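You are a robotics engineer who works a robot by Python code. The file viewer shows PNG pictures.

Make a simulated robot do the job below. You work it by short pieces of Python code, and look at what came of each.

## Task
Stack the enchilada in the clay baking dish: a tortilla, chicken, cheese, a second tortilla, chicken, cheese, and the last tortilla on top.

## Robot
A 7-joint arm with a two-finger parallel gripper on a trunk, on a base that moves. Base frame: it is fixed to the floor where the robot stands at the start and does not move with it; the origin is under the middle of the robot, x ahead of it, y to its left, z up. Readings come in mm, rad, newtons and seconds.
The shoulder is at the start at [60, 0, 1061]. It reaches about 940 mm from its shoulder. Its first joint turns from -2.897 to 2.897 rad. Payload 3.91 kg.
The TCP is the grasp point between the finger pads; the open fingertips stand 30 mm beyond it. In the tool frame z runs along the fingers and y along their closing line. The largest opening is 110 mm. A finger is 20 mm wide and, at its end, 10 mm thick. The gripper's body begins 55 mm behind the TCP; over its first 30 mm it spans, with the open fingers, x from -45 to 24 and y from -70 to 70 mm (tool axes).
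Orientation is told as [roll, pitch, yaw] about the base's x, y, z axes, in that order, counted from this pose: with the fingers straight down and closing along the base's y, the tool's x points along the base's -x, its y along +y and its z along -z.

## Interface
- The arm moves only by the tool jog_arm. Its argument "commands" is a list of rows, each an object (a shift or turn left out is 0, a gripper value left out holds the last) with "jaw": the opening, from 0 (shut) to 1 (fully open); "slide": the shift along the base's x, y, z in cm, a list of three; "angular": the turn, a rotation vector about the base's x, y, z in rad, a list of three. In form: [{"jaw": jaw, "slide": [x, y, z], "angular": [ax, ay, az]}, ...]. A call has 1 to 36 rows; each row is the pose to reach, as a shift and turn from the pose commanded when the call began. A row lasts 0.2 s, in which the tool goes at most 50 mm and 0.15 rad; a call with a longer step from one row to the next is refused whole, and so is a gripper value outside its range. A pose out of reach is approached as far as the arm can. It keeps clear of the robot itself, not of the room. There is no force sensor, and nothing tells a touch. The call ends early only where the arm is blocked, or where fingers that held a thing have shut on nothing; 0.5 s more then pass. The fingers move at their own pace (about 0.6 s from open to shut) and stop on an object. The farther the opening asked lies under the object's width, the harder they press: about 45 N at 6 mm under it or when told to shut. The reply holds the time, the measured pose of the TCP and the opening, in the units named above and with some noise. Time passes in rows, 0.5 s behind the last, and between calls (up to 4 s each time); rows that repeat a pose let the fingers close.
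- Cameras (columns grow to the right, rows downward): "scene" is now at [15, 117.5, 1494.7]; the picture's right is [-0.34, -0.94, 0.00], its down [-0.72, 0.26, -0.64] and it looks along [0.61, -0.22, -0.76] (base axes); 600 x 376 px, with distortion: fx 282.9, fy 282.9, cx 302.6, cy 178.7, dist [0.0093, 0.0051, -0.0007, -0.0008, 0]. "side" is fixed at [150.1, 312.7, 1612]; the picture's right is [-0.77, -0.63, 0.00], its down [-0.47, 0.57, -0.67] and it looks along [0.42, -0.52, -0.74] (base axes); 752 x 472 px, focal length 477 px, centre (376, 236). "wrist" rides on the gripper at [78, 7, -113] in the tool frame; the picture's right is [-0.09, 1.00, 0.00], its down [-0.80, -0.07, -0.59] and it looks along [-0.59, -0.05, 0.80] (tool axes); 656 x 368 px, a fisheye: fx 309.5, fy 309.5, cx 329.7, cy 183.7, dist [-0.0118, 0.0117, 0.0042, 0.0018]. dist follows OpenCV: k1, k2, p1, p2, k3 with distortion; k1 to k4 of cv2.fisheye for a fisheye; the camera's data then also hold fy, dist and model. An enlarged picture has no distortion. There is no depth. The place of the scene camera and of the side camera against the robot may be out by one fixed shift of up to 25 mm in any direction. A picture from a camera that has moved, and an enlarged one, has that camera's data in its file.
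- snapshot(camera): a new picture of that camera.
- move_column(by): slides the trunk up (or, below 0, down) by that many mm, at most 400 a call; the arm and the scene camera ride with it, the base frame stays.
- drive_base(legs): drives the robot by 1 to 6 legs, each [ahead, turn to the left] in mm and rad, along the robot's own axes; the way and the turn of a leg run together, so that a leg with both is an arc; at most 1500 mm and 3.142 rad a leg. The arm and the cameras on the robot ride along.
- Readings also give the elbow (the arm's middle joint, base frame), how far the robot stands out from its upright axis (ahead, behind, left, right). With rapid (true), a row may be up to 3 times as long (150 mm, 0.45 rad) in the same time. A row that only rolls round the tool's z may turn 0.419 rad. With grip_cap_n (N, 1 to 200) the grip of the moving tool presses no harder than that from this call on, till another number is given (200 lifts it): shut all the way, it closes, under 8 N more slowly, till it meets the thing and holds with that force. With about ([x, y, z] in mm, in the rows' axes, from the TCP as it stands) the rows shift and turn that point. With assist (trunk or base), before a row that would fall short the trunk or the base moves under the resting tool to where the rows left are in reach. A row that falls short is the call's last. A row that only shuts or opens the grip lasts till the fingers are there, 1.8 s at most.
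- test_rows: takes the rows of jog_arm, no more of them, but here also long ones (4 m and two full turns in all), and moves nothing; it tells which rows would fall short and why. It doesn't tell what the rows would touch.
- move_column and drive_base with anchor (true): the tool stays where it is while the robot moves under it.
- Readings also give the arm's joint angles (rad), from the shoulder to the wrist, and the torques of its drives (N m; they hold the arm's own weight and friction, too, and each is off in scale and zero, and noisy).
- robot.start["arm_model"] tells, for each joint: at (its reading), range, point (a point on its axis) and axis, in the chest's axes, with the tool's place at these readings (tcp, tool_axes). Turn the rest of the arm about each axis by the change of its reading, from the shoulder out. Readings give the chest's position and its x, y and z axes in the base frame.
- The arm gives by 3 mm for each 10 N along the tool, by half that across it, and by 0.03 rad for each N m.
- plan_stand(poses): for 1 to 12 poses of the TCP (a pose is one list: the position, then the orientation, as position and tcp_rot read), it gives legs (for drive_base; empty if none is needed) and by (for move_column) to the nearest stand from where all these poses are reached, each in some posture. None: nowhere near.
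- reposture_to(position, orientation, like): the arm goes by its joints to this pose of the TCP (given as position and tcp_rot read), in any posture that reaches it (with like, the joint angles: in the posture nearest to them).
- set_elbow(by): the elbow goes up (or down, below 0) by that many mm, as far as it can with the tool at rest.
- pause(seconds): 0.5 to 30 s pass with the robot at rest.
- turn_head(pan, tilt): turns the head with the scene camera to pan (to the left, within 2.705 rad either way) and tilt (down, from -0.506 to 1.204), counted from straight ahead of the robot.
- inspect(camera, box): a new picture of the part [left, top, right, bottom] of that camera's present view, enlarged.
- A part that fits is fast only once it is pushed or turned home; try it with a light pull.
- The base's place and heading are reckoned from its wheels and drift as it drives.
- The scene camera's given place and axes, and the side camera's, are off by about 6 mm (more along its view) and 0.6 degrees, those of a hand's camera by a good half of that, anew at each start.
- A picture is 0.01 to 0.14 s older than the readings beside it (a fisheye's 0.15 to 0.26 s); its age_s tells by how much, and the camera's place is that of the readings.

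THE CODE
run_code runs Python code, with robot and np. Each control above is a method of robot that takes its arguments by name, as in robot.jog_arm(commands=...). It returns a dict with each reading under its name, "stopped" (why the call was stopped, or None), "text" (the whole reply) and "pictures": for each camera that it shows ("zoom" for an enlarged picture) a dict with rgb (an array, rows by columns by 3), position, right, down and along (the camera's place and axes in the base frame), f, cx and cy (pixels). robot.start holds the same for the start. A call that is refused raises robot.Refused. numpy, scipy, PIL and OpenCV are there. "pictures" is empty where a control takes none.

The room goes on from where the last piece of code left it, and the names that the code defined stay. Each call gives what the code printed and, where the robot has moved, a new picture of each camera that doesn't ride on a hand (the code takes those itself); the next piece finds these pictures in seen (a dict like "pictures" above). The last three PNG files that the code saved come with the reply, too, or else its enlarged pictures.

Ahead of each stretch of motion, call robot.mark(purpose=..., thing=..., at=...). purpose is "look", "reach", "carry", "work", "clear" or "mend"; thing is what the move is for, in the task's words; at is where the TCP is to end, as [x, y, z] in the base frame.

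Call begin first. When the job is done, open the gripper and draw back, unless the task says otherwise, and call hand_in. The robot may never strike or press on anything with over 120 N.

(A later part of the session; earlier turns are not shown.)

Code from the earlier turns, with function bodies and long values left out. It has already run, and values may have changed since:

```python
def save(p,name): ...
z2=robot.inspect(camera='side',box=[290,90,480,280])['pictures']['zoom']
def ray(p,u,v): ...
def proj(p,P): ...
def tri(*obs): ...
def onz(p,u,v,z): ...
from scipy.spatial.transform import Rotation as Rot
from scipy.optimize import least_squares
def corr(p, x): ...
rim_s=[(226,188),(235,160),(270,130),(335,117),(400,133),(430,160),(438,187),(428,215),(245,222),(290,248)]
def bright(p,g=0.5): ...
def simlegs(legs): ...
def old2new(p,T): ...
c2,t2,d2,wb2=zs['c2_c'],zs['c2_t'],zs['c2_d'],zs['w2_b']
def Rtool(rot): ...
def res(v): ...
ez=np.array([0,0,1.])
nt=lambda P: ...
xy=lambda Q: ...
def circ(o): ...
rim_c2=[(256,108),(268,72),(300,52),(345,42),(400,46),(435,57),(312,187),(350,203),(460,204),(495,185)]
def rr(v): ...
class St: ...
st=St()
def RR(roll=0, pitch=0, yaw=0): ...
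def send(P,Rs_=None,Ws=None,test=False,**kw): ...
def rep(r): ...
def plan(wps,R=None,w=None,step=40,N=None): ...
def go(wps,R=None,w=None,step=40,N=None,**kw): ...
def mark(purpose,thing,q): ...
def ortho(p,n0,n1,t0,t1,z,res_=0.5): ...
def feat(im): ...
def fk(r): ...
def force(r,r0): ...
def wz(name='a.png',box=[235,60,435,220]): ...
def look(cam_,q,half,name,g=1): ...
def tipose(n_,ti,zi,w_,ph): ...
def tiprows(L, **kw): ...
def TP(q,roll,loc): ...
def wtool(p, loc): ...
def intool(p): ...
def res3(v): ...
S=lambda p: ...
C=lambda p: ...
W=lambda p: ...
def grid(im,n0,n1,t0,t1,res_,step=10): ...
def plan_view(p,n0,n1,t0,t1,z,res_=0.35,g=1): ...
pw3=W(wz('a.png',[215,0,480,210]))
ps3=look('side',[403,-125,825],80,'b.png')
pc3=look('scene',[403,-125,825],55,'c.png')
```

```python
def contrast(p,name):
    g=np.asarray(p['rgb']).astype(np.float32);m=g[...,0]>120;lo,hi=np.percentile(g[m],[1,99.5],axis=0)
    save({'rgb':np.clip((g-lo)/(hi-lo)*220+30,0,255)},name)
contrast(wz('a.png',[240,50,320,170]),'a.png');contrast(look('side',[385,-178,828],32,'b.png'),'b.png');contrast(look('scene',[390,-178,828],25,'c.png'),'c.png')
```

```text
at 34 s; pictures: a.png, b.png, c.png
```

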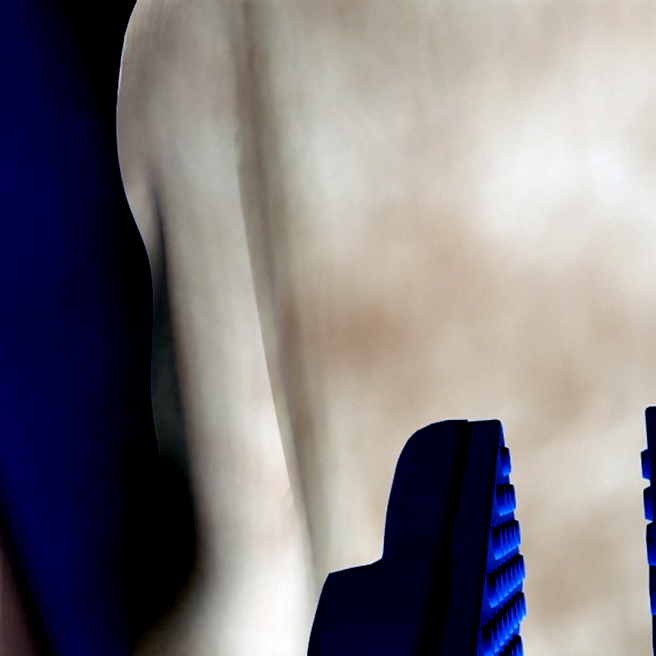

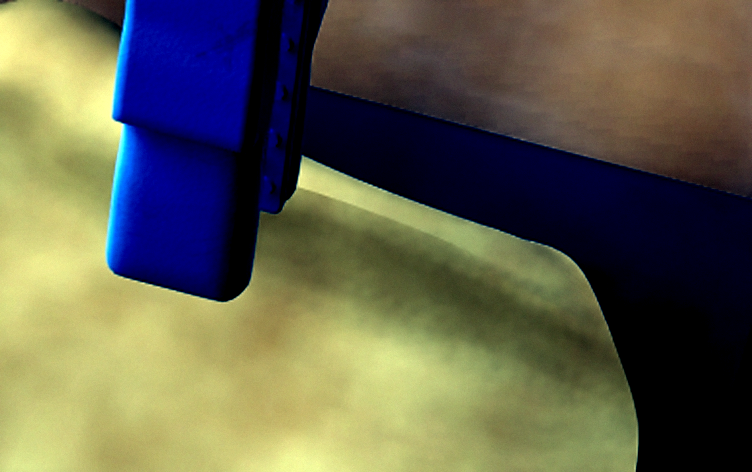

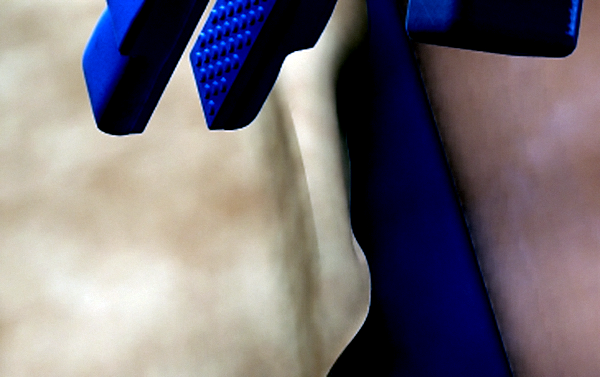

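```python
def opose(q,w_,roll,yaw=0):
    # TCP for the outer (lower) finger's pad edge at q
    R=Rot.from_euler('xyz',[roll,0,yaw]).as_matrix()
    return np.array(q,float)+R@[0,w_/2,30]
def orows(L,**kw):
    # rows: q, w, roll, yaw, (w cmd)
    return send([opose(*l[:4]) for l in L],[RR(l[2],0,l[3]) for l in L],[l[4] if len(l)>4 else l[1] for l in L],**kw)
yw=0.45;u=np.array([-np.sin(yw),np.cos(yw),0]);rim=np.array([450,-202,0.])
pre=opose(rim-6*u+ez*820,32,0.7,yw);print(pre)
print(send([pre],[RR(.7,0,yw)],test=True)['text'])
mark('reach','tortilla',opose(rim+10*u+ez*818,32,0.7,yw))
go([pre+[-8,4,24],pre],R=RR(.7,0,yw),w=32,N=7)
pw5=W(wz('a.png',[235,20,435,200]));ps5=look('side',[430,-180,825],55,'b.png');pc5=look('scene',[430,-190,825],40,'c.png');
```

```text
[ 455.7 -213.8  853.3]
every row is in reach
cmd [ 455.7 -213.8  853.3] meas [ 456.5 -213.1  852.5] rot [0.705, 0.001, 0.449] w 30.3 stop None tq [0.17, -18.35, 5.64, -2.69, 0.45, 0.42, -0.01] chest 1062.6
at 36 s; pictures: scene, side, a.png, b.png, c.png
```

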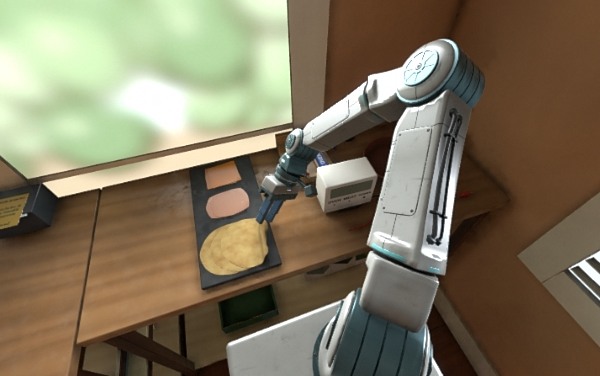

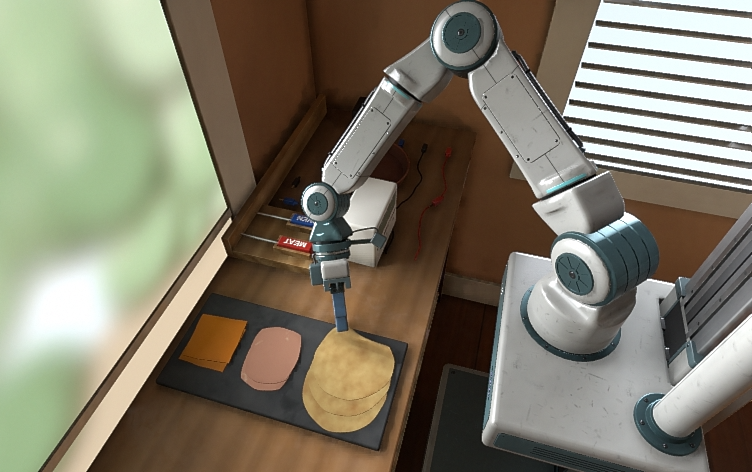

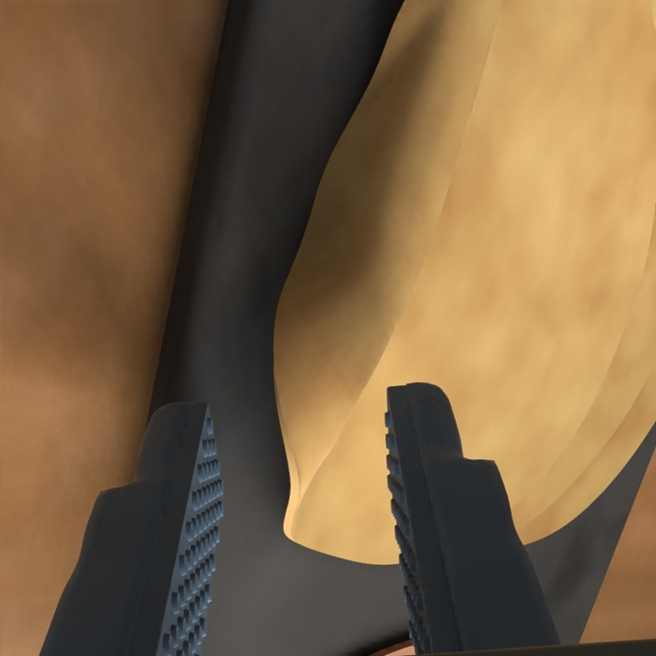

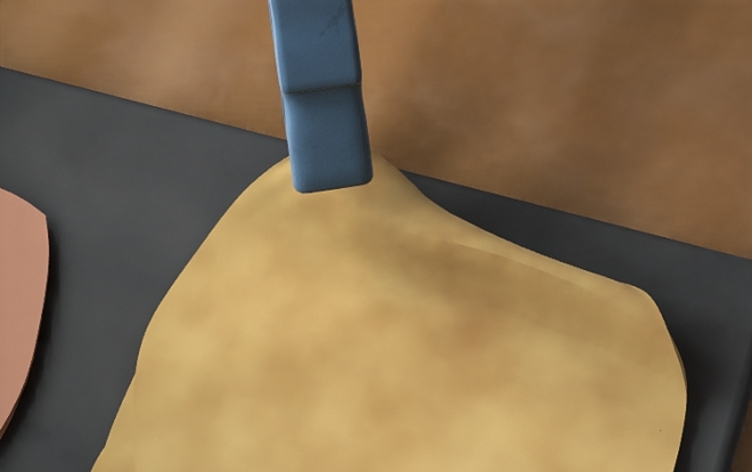

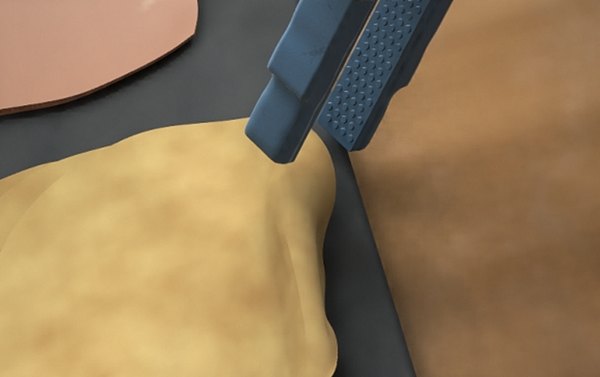

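```python
def tmask(p):
    g=np.asarray(p['rgb']).astype(np.float32);return ((g[...,0]>110)&(g[...,1]/(g[...,0]+1)>0.68)&(g[...,2]/(g[...,0]+1)<0.7))
for u_,v_ in [(370,80),(330,160),(300,245),(278,310),(274,360),(280,420),(289,470),(288,505),(284,530),(310,550),(350,562)]:
    o_,d_=ray(pw5,u_,v_);zz=np.arange(850,795,-.25);P=o_+np.outer((zz-o_[2])/d_[2],d_);out=[]
    for p in (pc5,ps3):
        uv=np.round(proj(p,P)).astype(int);m=tmask(p);ins=m[np.clip(uv[:,1],0,m.shape[0]-1),np.clip(uv[:,0],0,m.shape[1]-1)]
        out.append(nt(P[np.argmax(ins)]) if ins.any() else None)
    print((u_,v_),out)
save({'rgb':tmask(ps3)*255},'a.png');save({'rgb':tmask(pc5)*255},'b.png')
```

```text
(370, 80) [array([ 393.9, -220.8,  850. ]), array([ 393.9, -220.8,  850. ])]
(330, 160) [array([ 404.3, -224.3,  850. ]), array([ 404.3, -224.3,  850. ])]
(300, 245) [array([ 415.1, -225.9,  850. ]), array([ 414.1, -178.1,  795.8])]
(278, 310) [array([ 423.7, -227.1,  850. ]), None]
(274, 360) [array([ 430.3, -225.7,  850. ]), array([ 435.3, -195.2,  815.5])]
(280, 420) [array([ 443.4, -202.6,  829. ]), array([ 438.9, -220.4,  848.2])]
(289, 470) [array([ 457.5, -181.8,  812.8]), array([ 445.8, -217.9,  850. ])]
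(288, 505) [array([ 465.9, -178. ,  811.2]), array([ 451.3, -216.3,  850. ])]
(284, 530) [array([ 472.3, -175.8,  809.8]), array([ 455.4, -215.8,  850. ])]
(310, 550) [array([ 474. , -174. ,  817.2]), array([ 459., -209.,  850.])]
(350, 562) [array([ 477.9, -159.1,  816.5]), array([ 461.6, -198.6,  850. ])]
at 36 s; pictures: a.png, b.png
```

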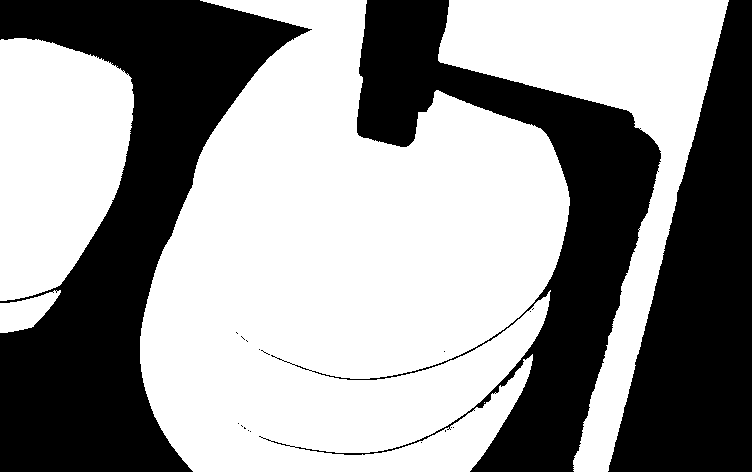

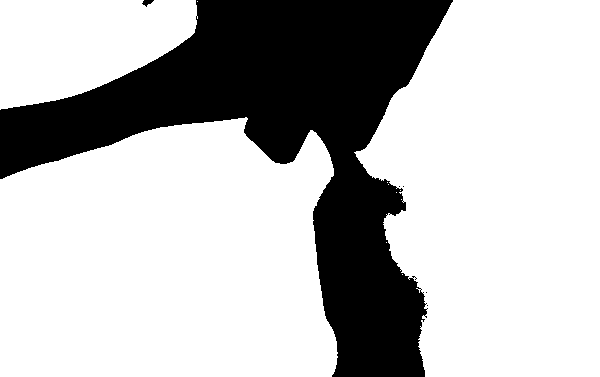

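```python
orows([(rim+2*u+ez*818.5,31,.7,yw),(rim+11*u+ez*818.5,31,.7,yw),(rim+12*u+ez*822,22,.7,yw),(rim+13*u+ez*826,12,.7,yw,14),(rim+13*u+ez*827,4,.7,yw,0),(rim+13*u+ez*827,4,.7,yw,0),(rim+13*u+ez*827,4,.7,yw,0)],grip_cap_n=12)
wz('a.png',[235,20,435,200]);look('side',[430,-180,825],55,'b.png');look('scene',[430,-190,825],40,'c.png');
```

```text
cmd [ 452.1 -206.3  851.2] meas [ 452.1 -206.9  852.1] rot [0.705, 0.001, 0.445] w 8.6 stop None tq [-0.37, -17.64, 5.8, -2.53, 0.46, 0.32, 0.02] chest 1062.6
at 38 s; pictures: scene, side, a.png, b.png, c.png
```

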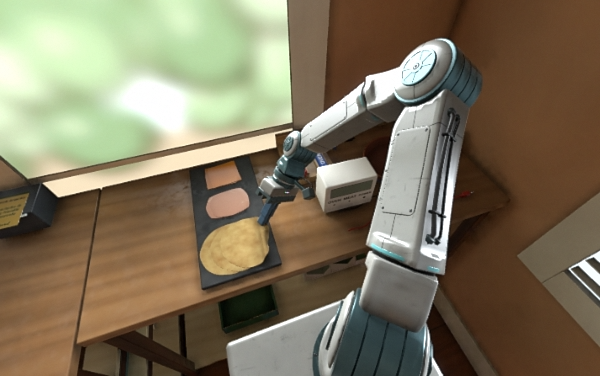

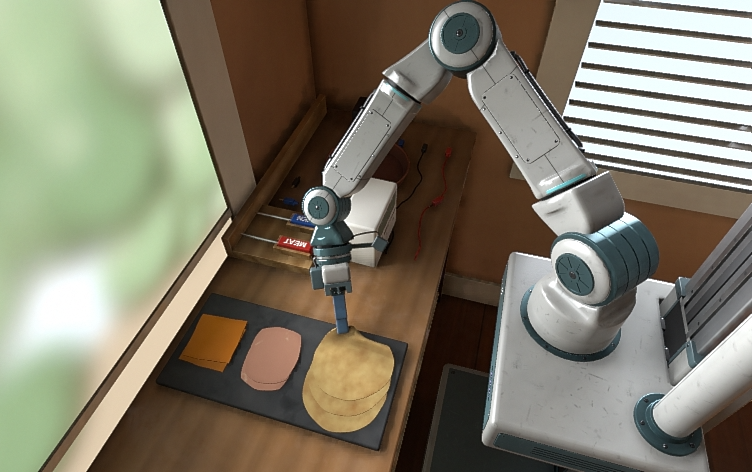

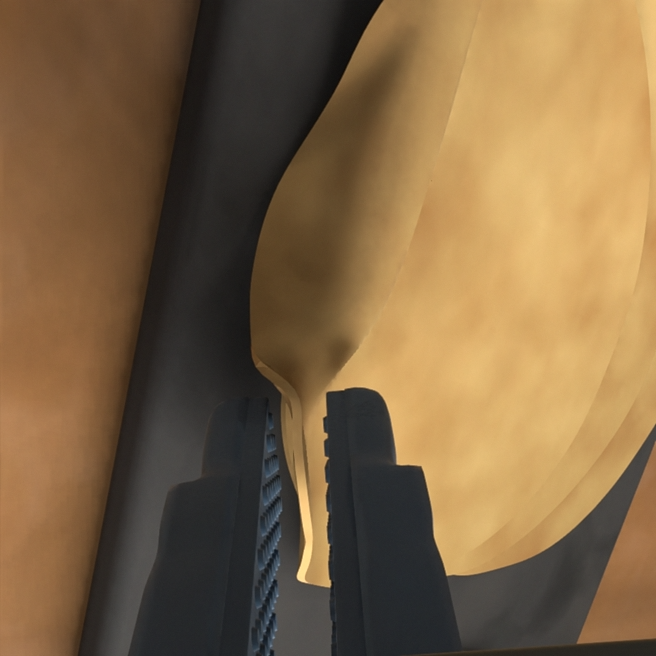

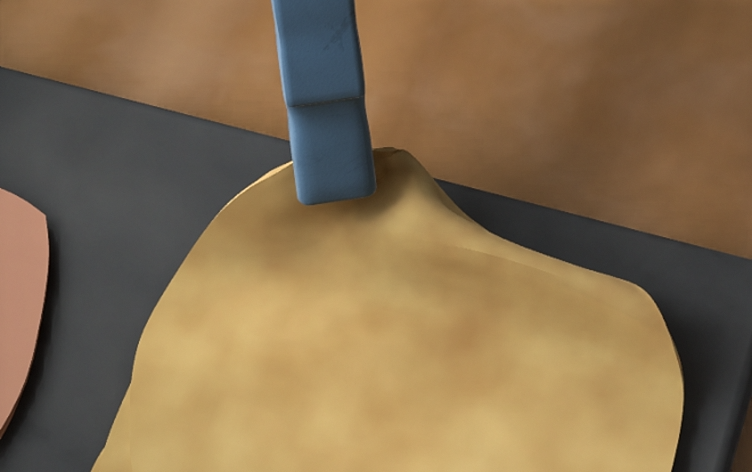

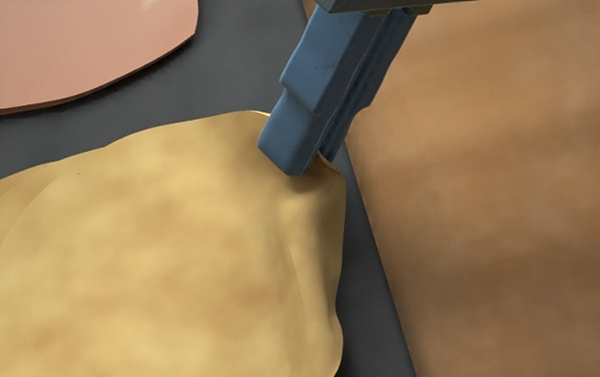

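```python
send([st.p],None,[0])
q=rim+28*u+ez*875
mark('carry','tortilla',opose(q,2,.55,yw))
go([opose(q,2,.55,yw)],R=RR(.55,0,yw),N=5)
wz('a.png',[200,0,480,210]);look('side',[410,-130,835],75,'b.png');look('scene',[410,-140,835],55,'c.png');
```

```text
cmd [ 452.1 -206.3  851.2] meas [ 452.4 -207.   852. ] rot [0.705, 0.001, 0.445] w 1.8 stop None tq [-0.04, -17.42, 5.97, -2.62, 0.5, 0.37, -0.02] chest 1062.6
cmd [ 444.3 -190.1  901.1] meas [ 445.1 -192.7  899.8] rot [0.551, 0.002, 0.451] w 1.8 stop None tq [0.55, -15.78, 5.17, -3.65, 0.48, 0.38, -0.06] chest 1062.5
at 40 s; pictures: scene, side, a.png, b.png, c.png
```

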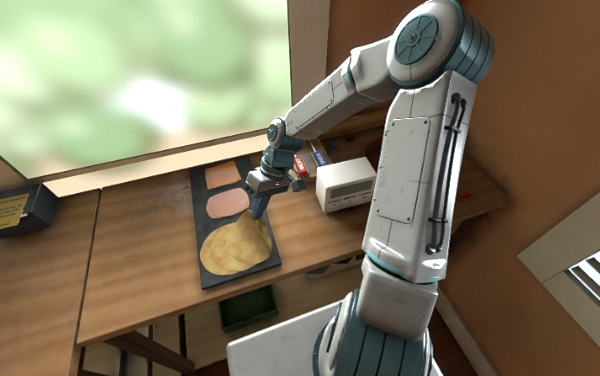

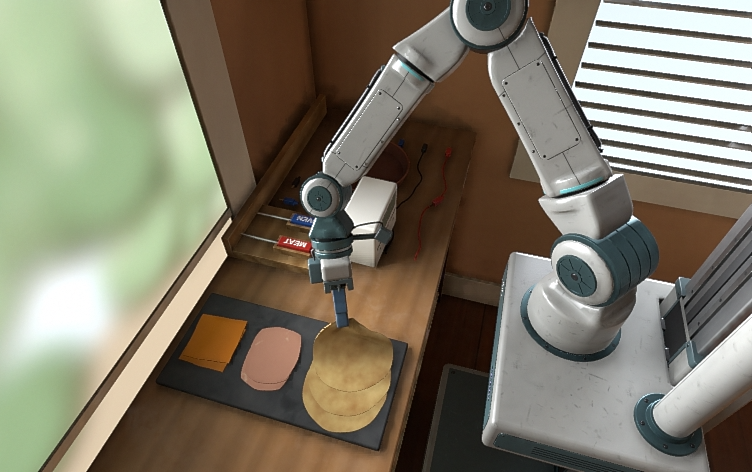

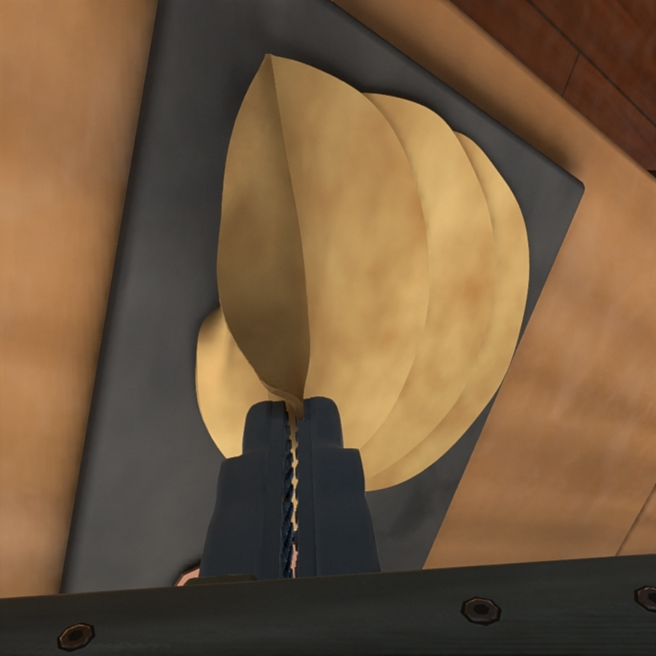

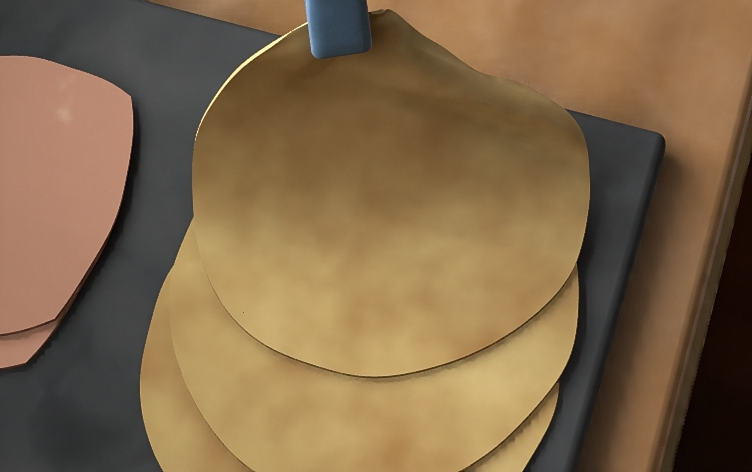

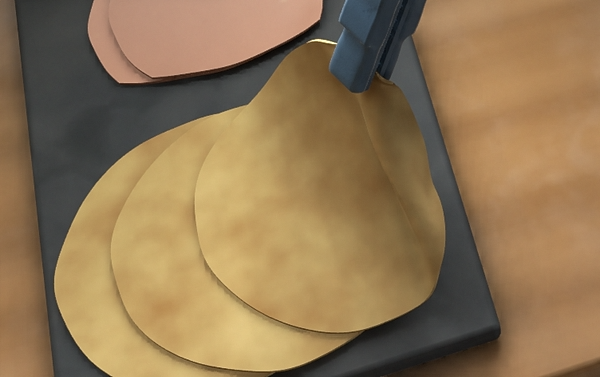

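```python
mark('carry','tortilla',[545,-705,860])
go([[432,-160,960],[440,-175,1040]],R=RR(.2,0,.3),N=7)
save(robot.snapshot(camera='wrist')['pictures']['wrist'],'a.png');ps6=look('side',[420,-140,880],110,'b.png');pc6=look('scene',[410,-140,850],70,'c.png');
```

```text
cmd [ 440. -175. 1040.] meas [ 440.9 -177.  1039.2] rot [0.203, 0.001, 0.303] w 1.7 stop None tq [-0.38, -9.44, 1.73, -6.64, 0.11, 0.04, 0.0] chest 1062.5
at 43 s; pictures: scene, side, a.png, b.png, c.png
```

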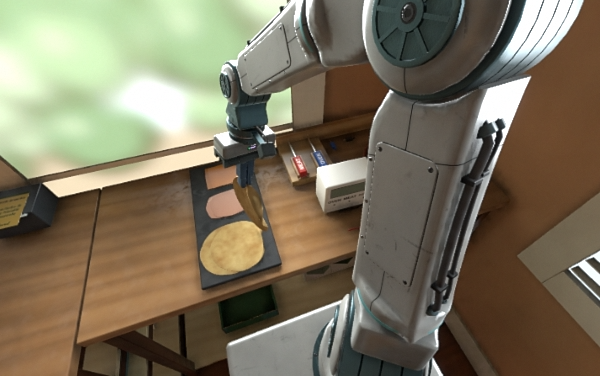

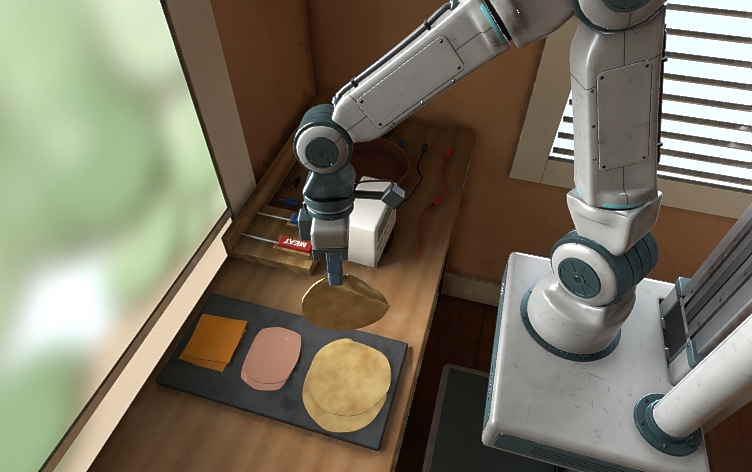

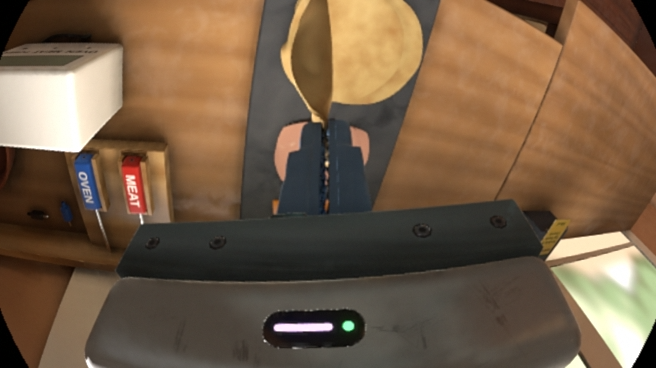

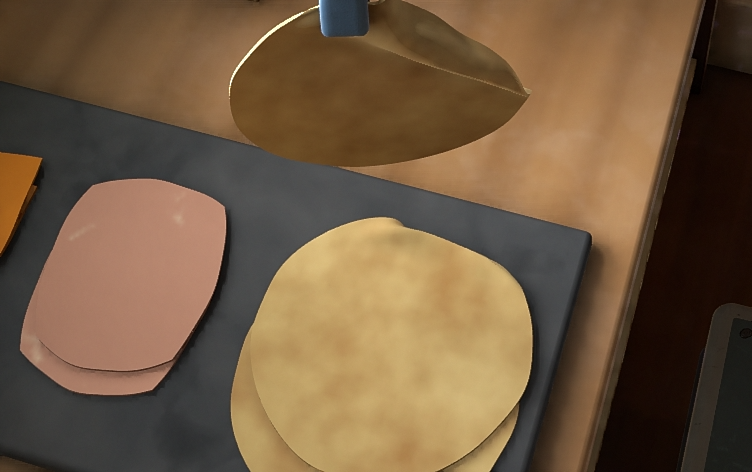

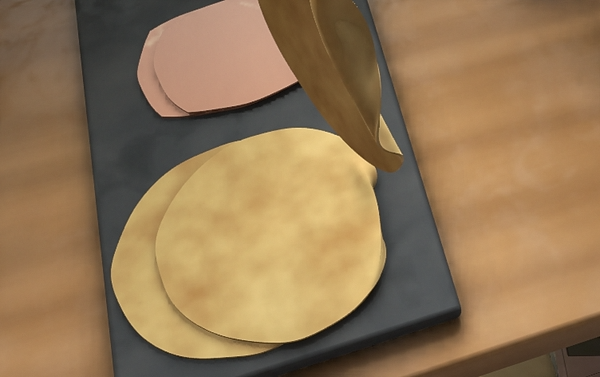

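```python
def fitcirc(obs,x0):
    so=least_squares(lambda v:[np.linalg.norm(nt(onz(p,a_,b_,v[2]))[:2]-v[:2])-v[3] for p,L_ in obs for a_,b_ in L_],x0);return so.x,so.fun
print(fitcirc([(S(z2),rim_s),(C(d2),rim_c2)],[533,-658,835,105]))
print('floor',fitcirc([(S(z2),[(244,200),(262,172),(325,150),(385,160),(415,190)]),(C(d2),[(272,125),(290,92),(350,70),(410,82)])],[533,-658,805,85]))
print('white',nt(tri((S(z2),322,214),(C(d2),265,119))[0]),nt(tri((S(z2),405,231),(C(d2),310,191))[0]),nt(tri((S(z2),351,440),(C(d2),109,331))[0]))
print('corner of crease',nt(tri((ps6,530,93),(pc6,402,157))[0]))
go([[485,-300,1105],[535,-480,1110],[552,-590,1060],[555,-605,1010]],R=RR(.4,0,0),step=36)
wE=robot.snapshot(camera='wrist')['pictures']['wrist'];save(bright(wE,.6),'a.png');ps7=look('side',[540,-630,880],80,'b.png',.6);pc7=look('scene',[540,-630,870],60,'c.png',.6);
```

```text
(array([ 542.4, -663.7,  825.9,  105.6]), array([ 0.7, -1. , -0.3, -1.2, -1.4, -0.5,  1.4,  3. , -0.9,  1.9,  0.4,
        2.5, -0.2, -1.1,  0.1,  1.5, -2.2, -3.5, -1.4,  2.4]))
floor (array([ 544.4, -661.8,  801.2,   87.1]), array([ 0.5, -2.8, -5.7, -0.9,  1.9, -1.3, -0.3,  4.3,  4.3]))
white [ 506.3 -519.3  911.3] [ 430.8 -516.1  912.2] [ 436.5 -370.4  798.8]
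corner of crease [ 358.8 -198.2  942.2]
cmd [ 555. -605. 1010.] meas [ 555.2 -605.4 1010.1] rot [0.405, 0.002, 0.001] w 1.7 stop None tq [0.14, -23.68, 3.94, -6.57, 0.38, 0.23, 0.02] chest 1060.6
at 50 s; pictures: scene, side, a.png, b.png, c.png
```

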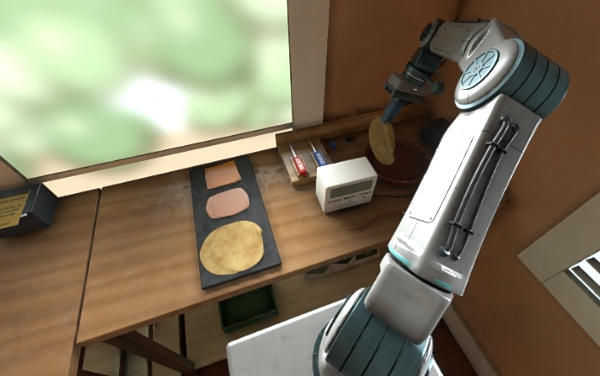

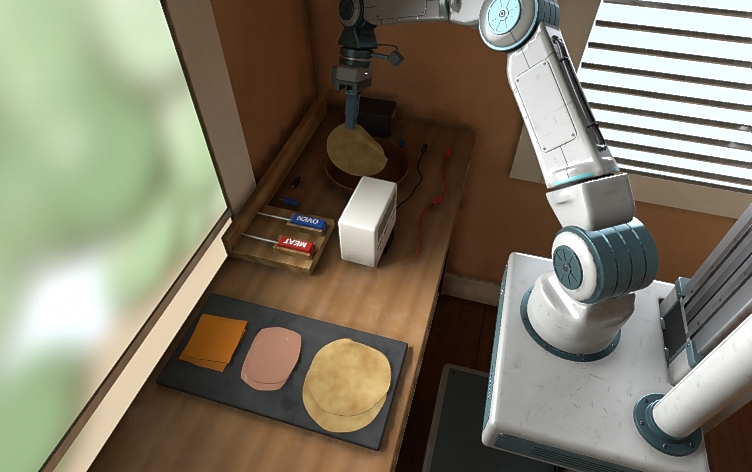

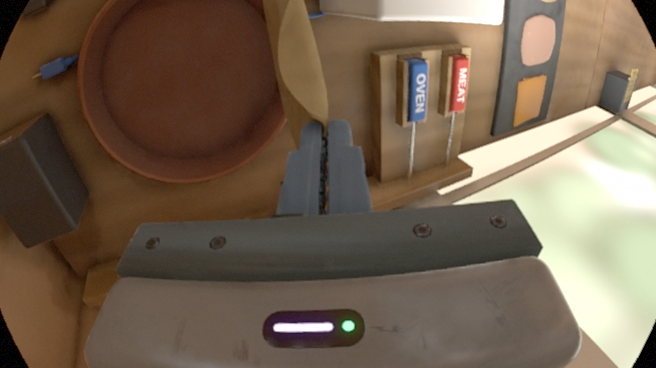

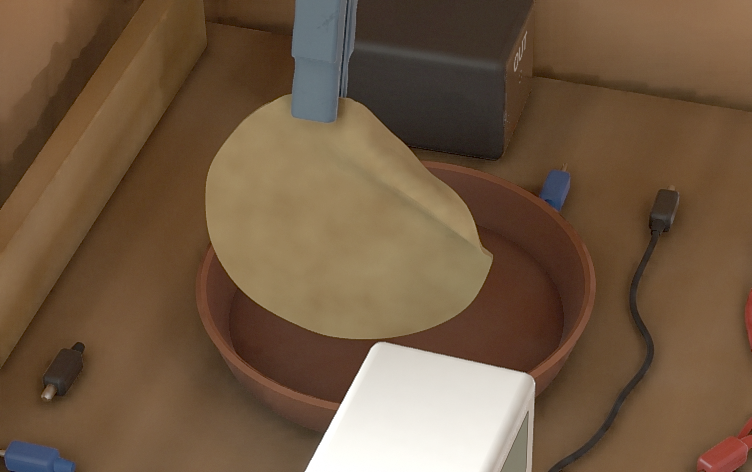

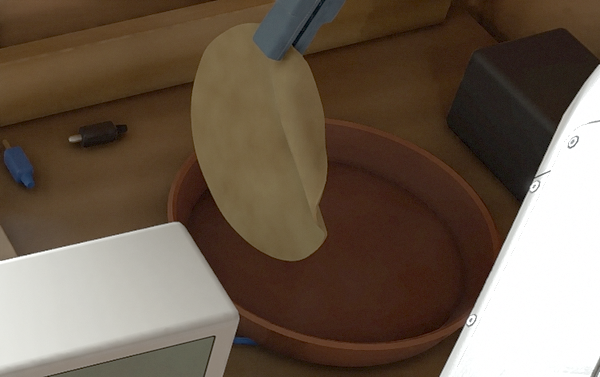

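```python
rw=[(78,70),(84,25),(88,120),(120,162),(170,181),(230,172),(275,135)]
rs_=[(196,285),(203,255),(595,285),(585,245),(540,198),(470,168),(578,338)]
rc_=[(167,208),(180,170),(340,121),(400,138),(460,182),(495,235)]
print(fitcirc([(W(wE),rw),(ps7,rs_),(pc7,rc_)],[540,-660,830,105]))
print(fitcirc([(W(wE),[(102,70),(112,30),(115,115),(150,150),(185,159),(230,148),(265,113)]),(ps7,[(229,325),(240,292),(565,315),(545,268),(505,238),(250,370)]),(pc7,[(188,222),(205,193),(340,162),(410,195),(455,255),(463,290),(445,330)])],[540,-660,805,88]))
# hanging disc: centre, two tilts
ts_=[(206,205),(215,155),(250,110),(220,260),(265,312),(340,337),(410,333),(465,305),(490,272)];tc_=[(191,100),(200,55),(235,25),(198,165),(222,222),(262,256),(300,260)]
def disc(v):
    N=xy(Rot.from_euler('xyz',[v[3],0,v[4]]).apply([0,1,0]));c_=xy(v[:3]);o=[]
    for p,L_ in((ps7,ts_),(pc7,tc_)):
        for a_,b_ in L_:
            o_,d_=ray(p,a_,b_);o.append(np.linalg.norm(o_+d_*((c_-o_)@N)/(d_@N)-c_)-71.5)
    return o
so=least_squares(disc,[540,-590,920,0,0]);print(so.x[:3],so.x[3:].tolist(),so.fun)
print(nt(tri((ps7,336,122),(pc7,273,59))[0]))
```

```text
(array([ 543.1, -665.6,  822.3,  107.9]), array([ 0.6,  6.8, -1. ,  0.5,  0. ,  1.3,  0.9, -0.8, -0.5, -0.9, -0.5,
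       -0.7, -0.6, -1.2, -0.3, -0.5,  0.7,  1.2, -3. , -2. ]))
(array([ 541.8, -663.2,  800.2,   91.5]), array([ 0.1,  1.4, -2.3,  0.7,  2.6,  3.4,  1.5, -0. , -2.4, -0.4, -0.6,
       -1.9, -2.2, -1.4, -1.6,  2.1, -0.7, -2.7,  0.9,  3.4]))
[ 543.  -591.9  917.9] [0.08662733645416473, 0.1108473942282186] [-0.6 -0.5  0.9  1.1  2.4 -1.7 -2.2 -0.2  1.2 -1.2  1.9  0.7 -1.8  1.7
  1.5  1.7]
[ 545.2 -585.1  980.8]
at 50 s; pictures: none, as the robot has not moved
```

```python
for a_,b_ in [((296,53),(473,54)),((314,16),(562,27)),((296,101),(447,124))]:
    X,e=tri((S(z2),*a_),(pc7,*b_));print(nt(X),e)
print(nt(onz(ps7,502,158,797)),nt(onz(S(z2),392,67,855)),nt(onz(W(wE),88,197,797)),nt(onz(W(wE),50,115,797)))
print('blue plug',nt(tri((ps7,556,188),(W(wE),57,67))[0]))
```

```text
[ 630.7 -822.3  857.4] [0.3, 0.3]
[ 634.5 -898.9  857.3] [1.1, 1.1]
[ 635.6 -829.6  787.5] [0.6, 0.6]
[ 524.9 -819.4  797. ] [ 524.4 -828.7  855. ] [ 636.5 -827.6  797. ] [ 530.5 -824.4  797. ]
blue plug [ 486.8 -794.   801.7]
at 50 s; pictures: none, as the robot has not moved
```

```python
def cpose(q,roll,yaw=0):return opose(q,0,roll,yaw)
def crows(L,ws=None,**kw):return send([cpose(*l) for l in L],[RR(l[1],0,l[2] if len(l)>2 else 0) for l in L],ws,**kw)
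crows([([554,-592,968],.4,-.03),([554,-592,950],.4,-.06),([554,-597,935],.4,-.08),([554,-614,922],.4,-.08),([553,-636,907],.4,-.06),([553,-658,891],.4,-.04),([553,-680,873],.38,-.02),([553,-698,856],.35),([553,-712,840],.32)])
save(bright(robot.snapshot(camera='wrist')['pictures']['wrist'],.6),'a.png');ps7=look('side',[540,-670,830],60,'b.png',.6);pc7=look('scene',[540,-670,830],50,'c.png',.6);
```

```text
cmd [ 553.  -721.4  868.5] meas [ 553.1 -721.   868.3] rot [0.318, -0.001, 0.0] w 1.7 stop None tq [-0.27, -27.01, 2.97, -7.05, 0.19, 0.22, 0.02] chest 1060.7
at 53 s; pictures: scene, side, a.png, b.png, c.png
```

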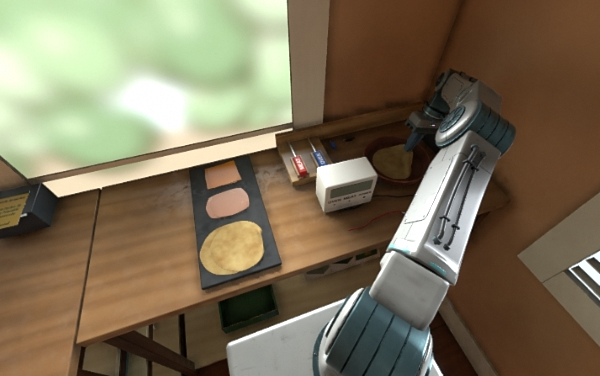

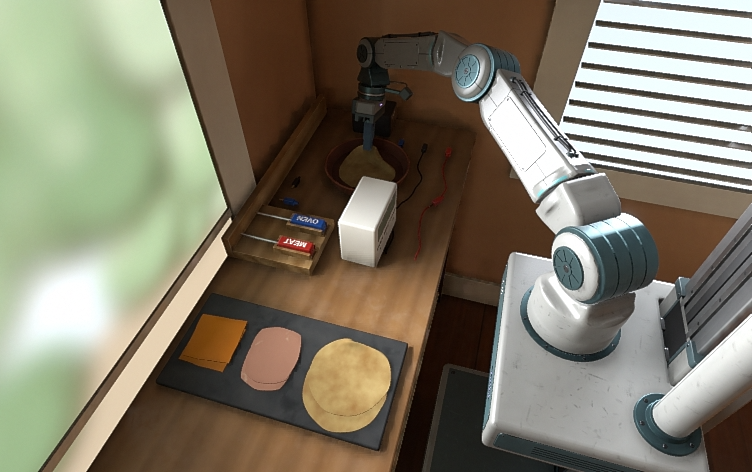

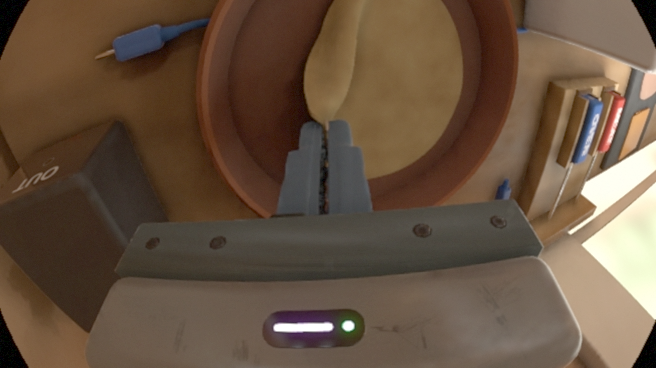

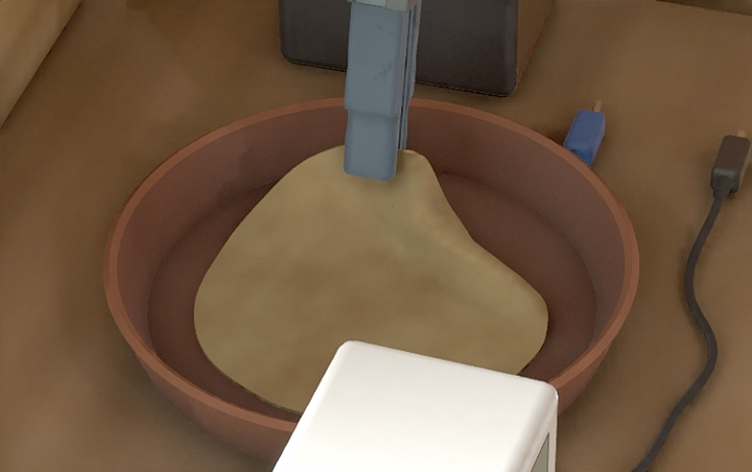

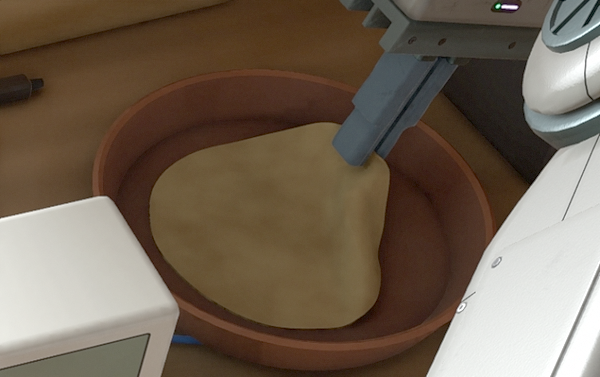

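```python
def dishview(z=803,name='a.png',cams=('wrist','side','scene')):
    ims=[];ps={}
    for k in cams:
        if k=='wrist':p=W(robot.snapshot(camera='wrist')['pictures']['wrist'])
        else:p=look(k,[540,-665,820],58 if k=='side' else 48,'tmp.png')
        ps[k]=p;ims.append(plan_view(p,430,655,-776,-552,z,.5,.55))
    import os
    if os.path.exists('tmp.png'):os.remove('tmp.png')
    save({'rgb':np.hstack(ims)},name);return ps
dv=dishview()
```

```text
at 53 s; pictures: a.png
```

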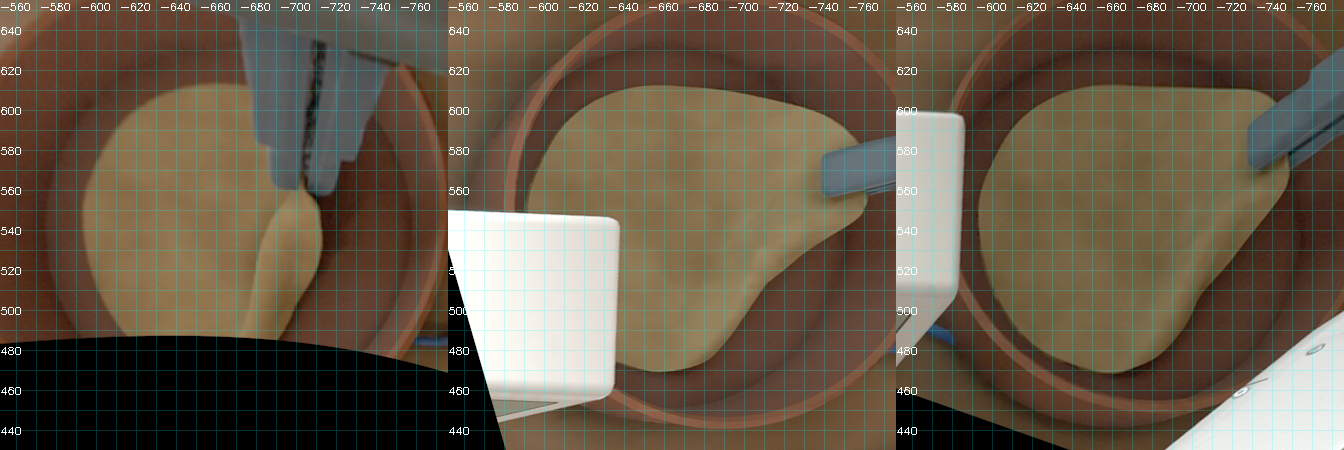

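```python
crows([([552,-724,829],.3),([552,-730,819],.28)])
mark('clear','tortilla',cpose([552,-738,850],.15))
crows([([552,-731,819],.28),([552,-735,820],.25),([552,-739,830],.2),([552,-738,850],.15)],[18,18,18,18])
dv=dishview();look('scene',[540,-670,830],50,'c.png',.6);save(bright(dv['wrist'],.6),'b.png')
```

```text
cmd [ 552.  -738.3  847.8] meas [ 551.4 -739.6  847.8] rot [0.281, 0.001, 0.002] w 1.7 stop None tq [0.21, -28.04, 2.76, -6.66, 0.14, 0.2, 0.02] chest 1060.6
cmd [ 552.  -742.5  879.7] meas [ 551.  -742.8  880.5] rot [0.151, -0.001, 0.001] w 17.8 stop None tq [0.28, -27.03, 2.94, -7.26, 0.21, 0.3, -0.05] chest 1060.6
at 55 s; pictures: scene, side, a.png, c.png, b.png
```

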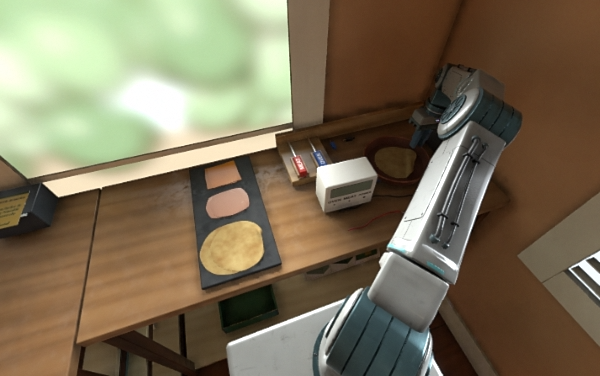

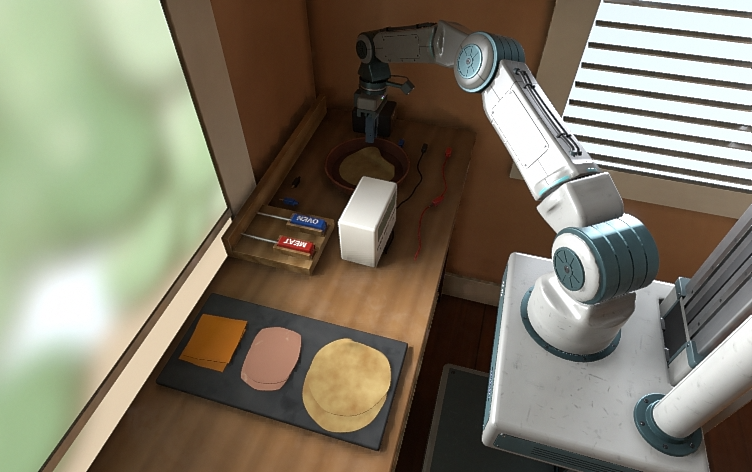

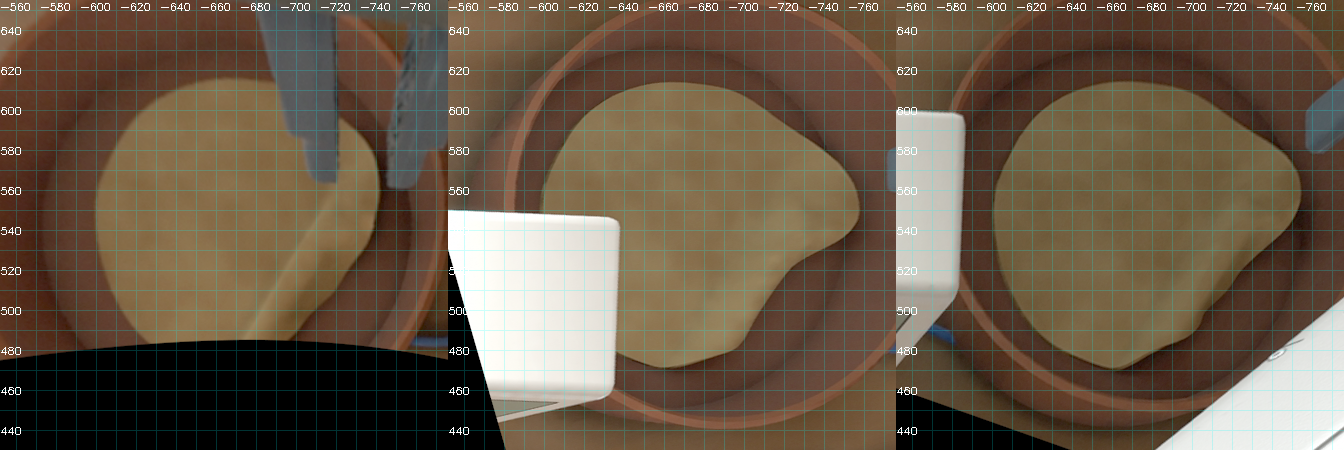

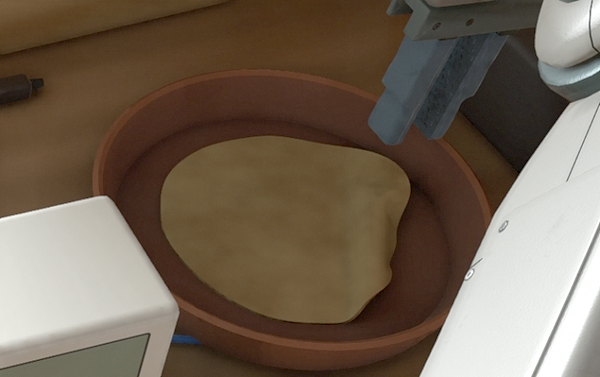

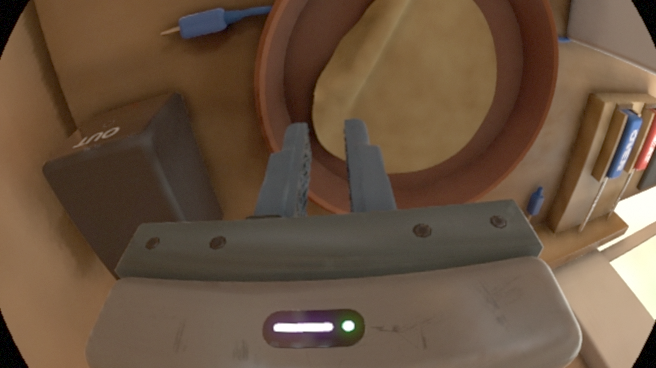

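```python
m_=np.array([-.6,-.8,0]);c0=np.array([543,-672,0.]);yf=-.64
mark('work','tortilla',cpose(c0+40*m_+ez*803,0,yf))
go([cpose(c0+36*m_+ez*840,0,yf),cpose(c0+35*m_+ez*822,0,yf)],R=RR(0,0,yf),w=18,N=7);r0=st.r
wz('a.png',[235,20,435,200])
crows([(c0+37*m_+ez*814,0,yf),(c0+39*m_+ez*808,0,yf),(c0+40*m_+ez*803.5,0,yf)],[26,34,40]);print(force(st.r,r0))
save(bright(wz('b.png',[235,20,435,200]),.6),'b.png');look('scene',[540,-670,830],50,'c.png',.6);
```

```text
cmd [ 522. -700.  852.] meas [ 520.4 -701.8  852.6] rot [0.005, -0.001, -0.636] w 17.8 stop None tq [-0.12, -24.65, 2.09, -6.43, 0.03, 0.14, 0.02] chest 1060.4
cmd [ 519.  -704.   833.5] meas [ 518.7 -705.2  839.1] rot [0.005, -0.003, -0.638] w 40.0 stop None tq [1.42, -19.38, 0.69, -5.41, -0.19, -0.28, -0.09] chest 1061.4
7.814706479811594
at 58 s; pictures: scene, side, a.png, b.png, c.png
```

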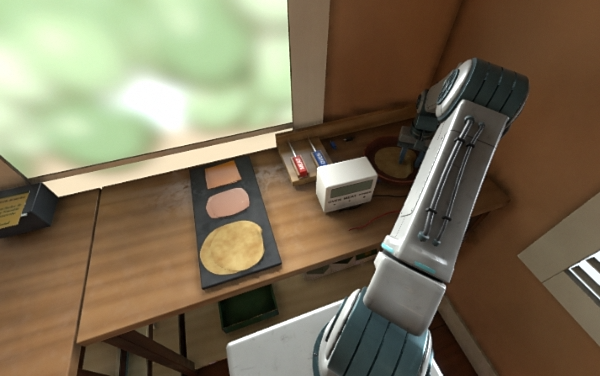

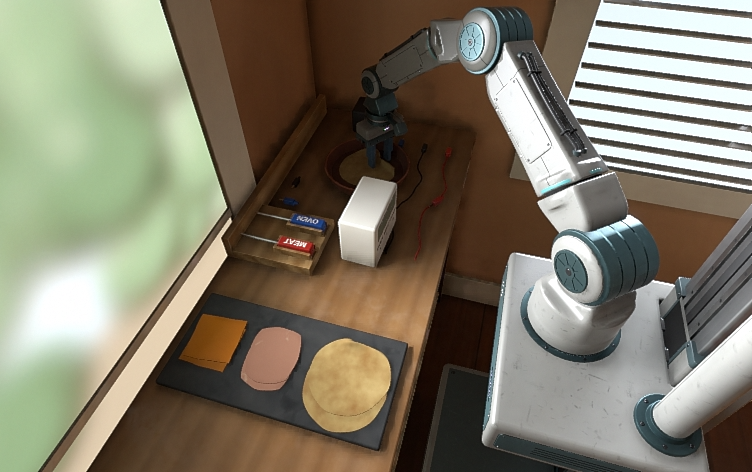

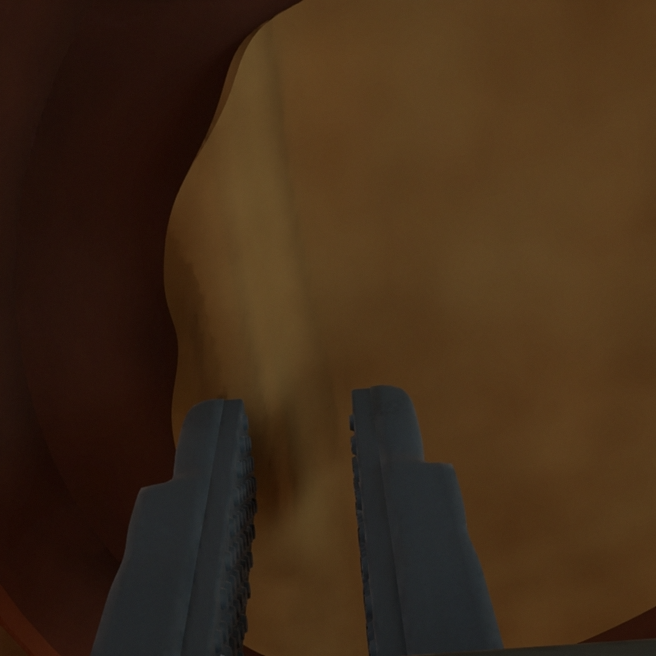

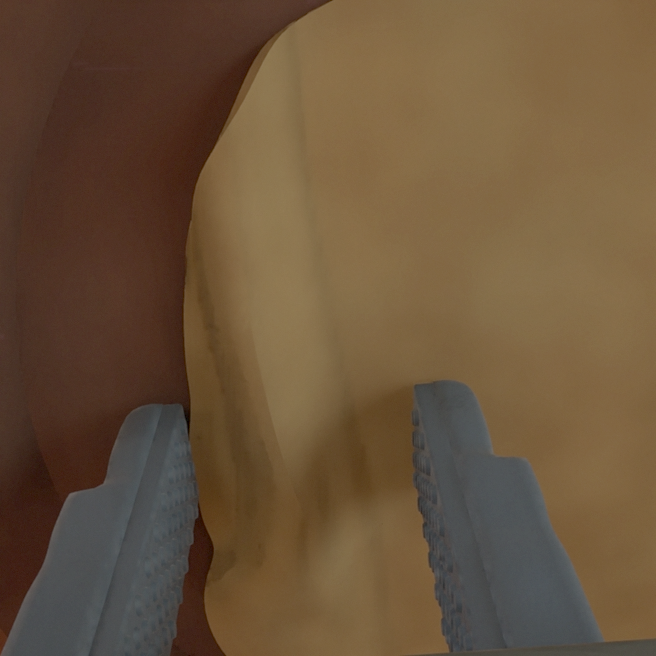

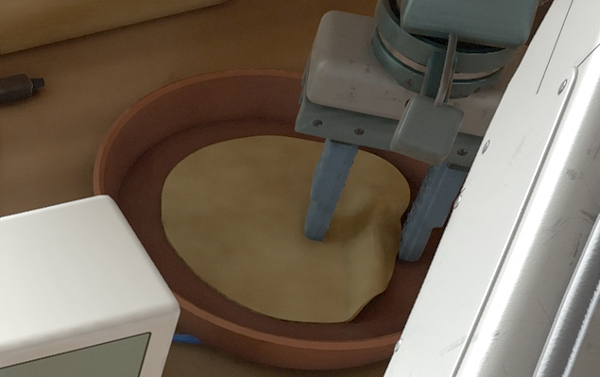

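```python
crows([(c0+40*m_+ez*815,0,yf),(c0+37*m_+ez*815,0,yf),(c0+37*m_+ez*811,0,yf),(c0+37*m_+ez*805.5,0,yf),(c0+37*m_+ez*805.5,0,yf),(c0+36*m_+ez*805.5,0,yf),(c0+35*m_+ez*805.5,0,yf)],[38,28,27,27,27,34,40]);print(force(st.r,r0))
save(bright(wz('b.png',[235,20,435,200]),.6),'b.png');look('scene',[540,-670,830],50,'c.png',.6);
```

```text
cmd [ 522.  -700.   835.5] meas [ 521.2 -702.4  839.1] rot [0.0, 0.0, -0.641] w 39.2 stop None tq [-1.37, -20.7, 2.08, -4.91, 0.24, 0.1, 0.01] chest 1061.3
6.165611907625187
at 60 s; pictures: scene, side, b.png, c.png
```

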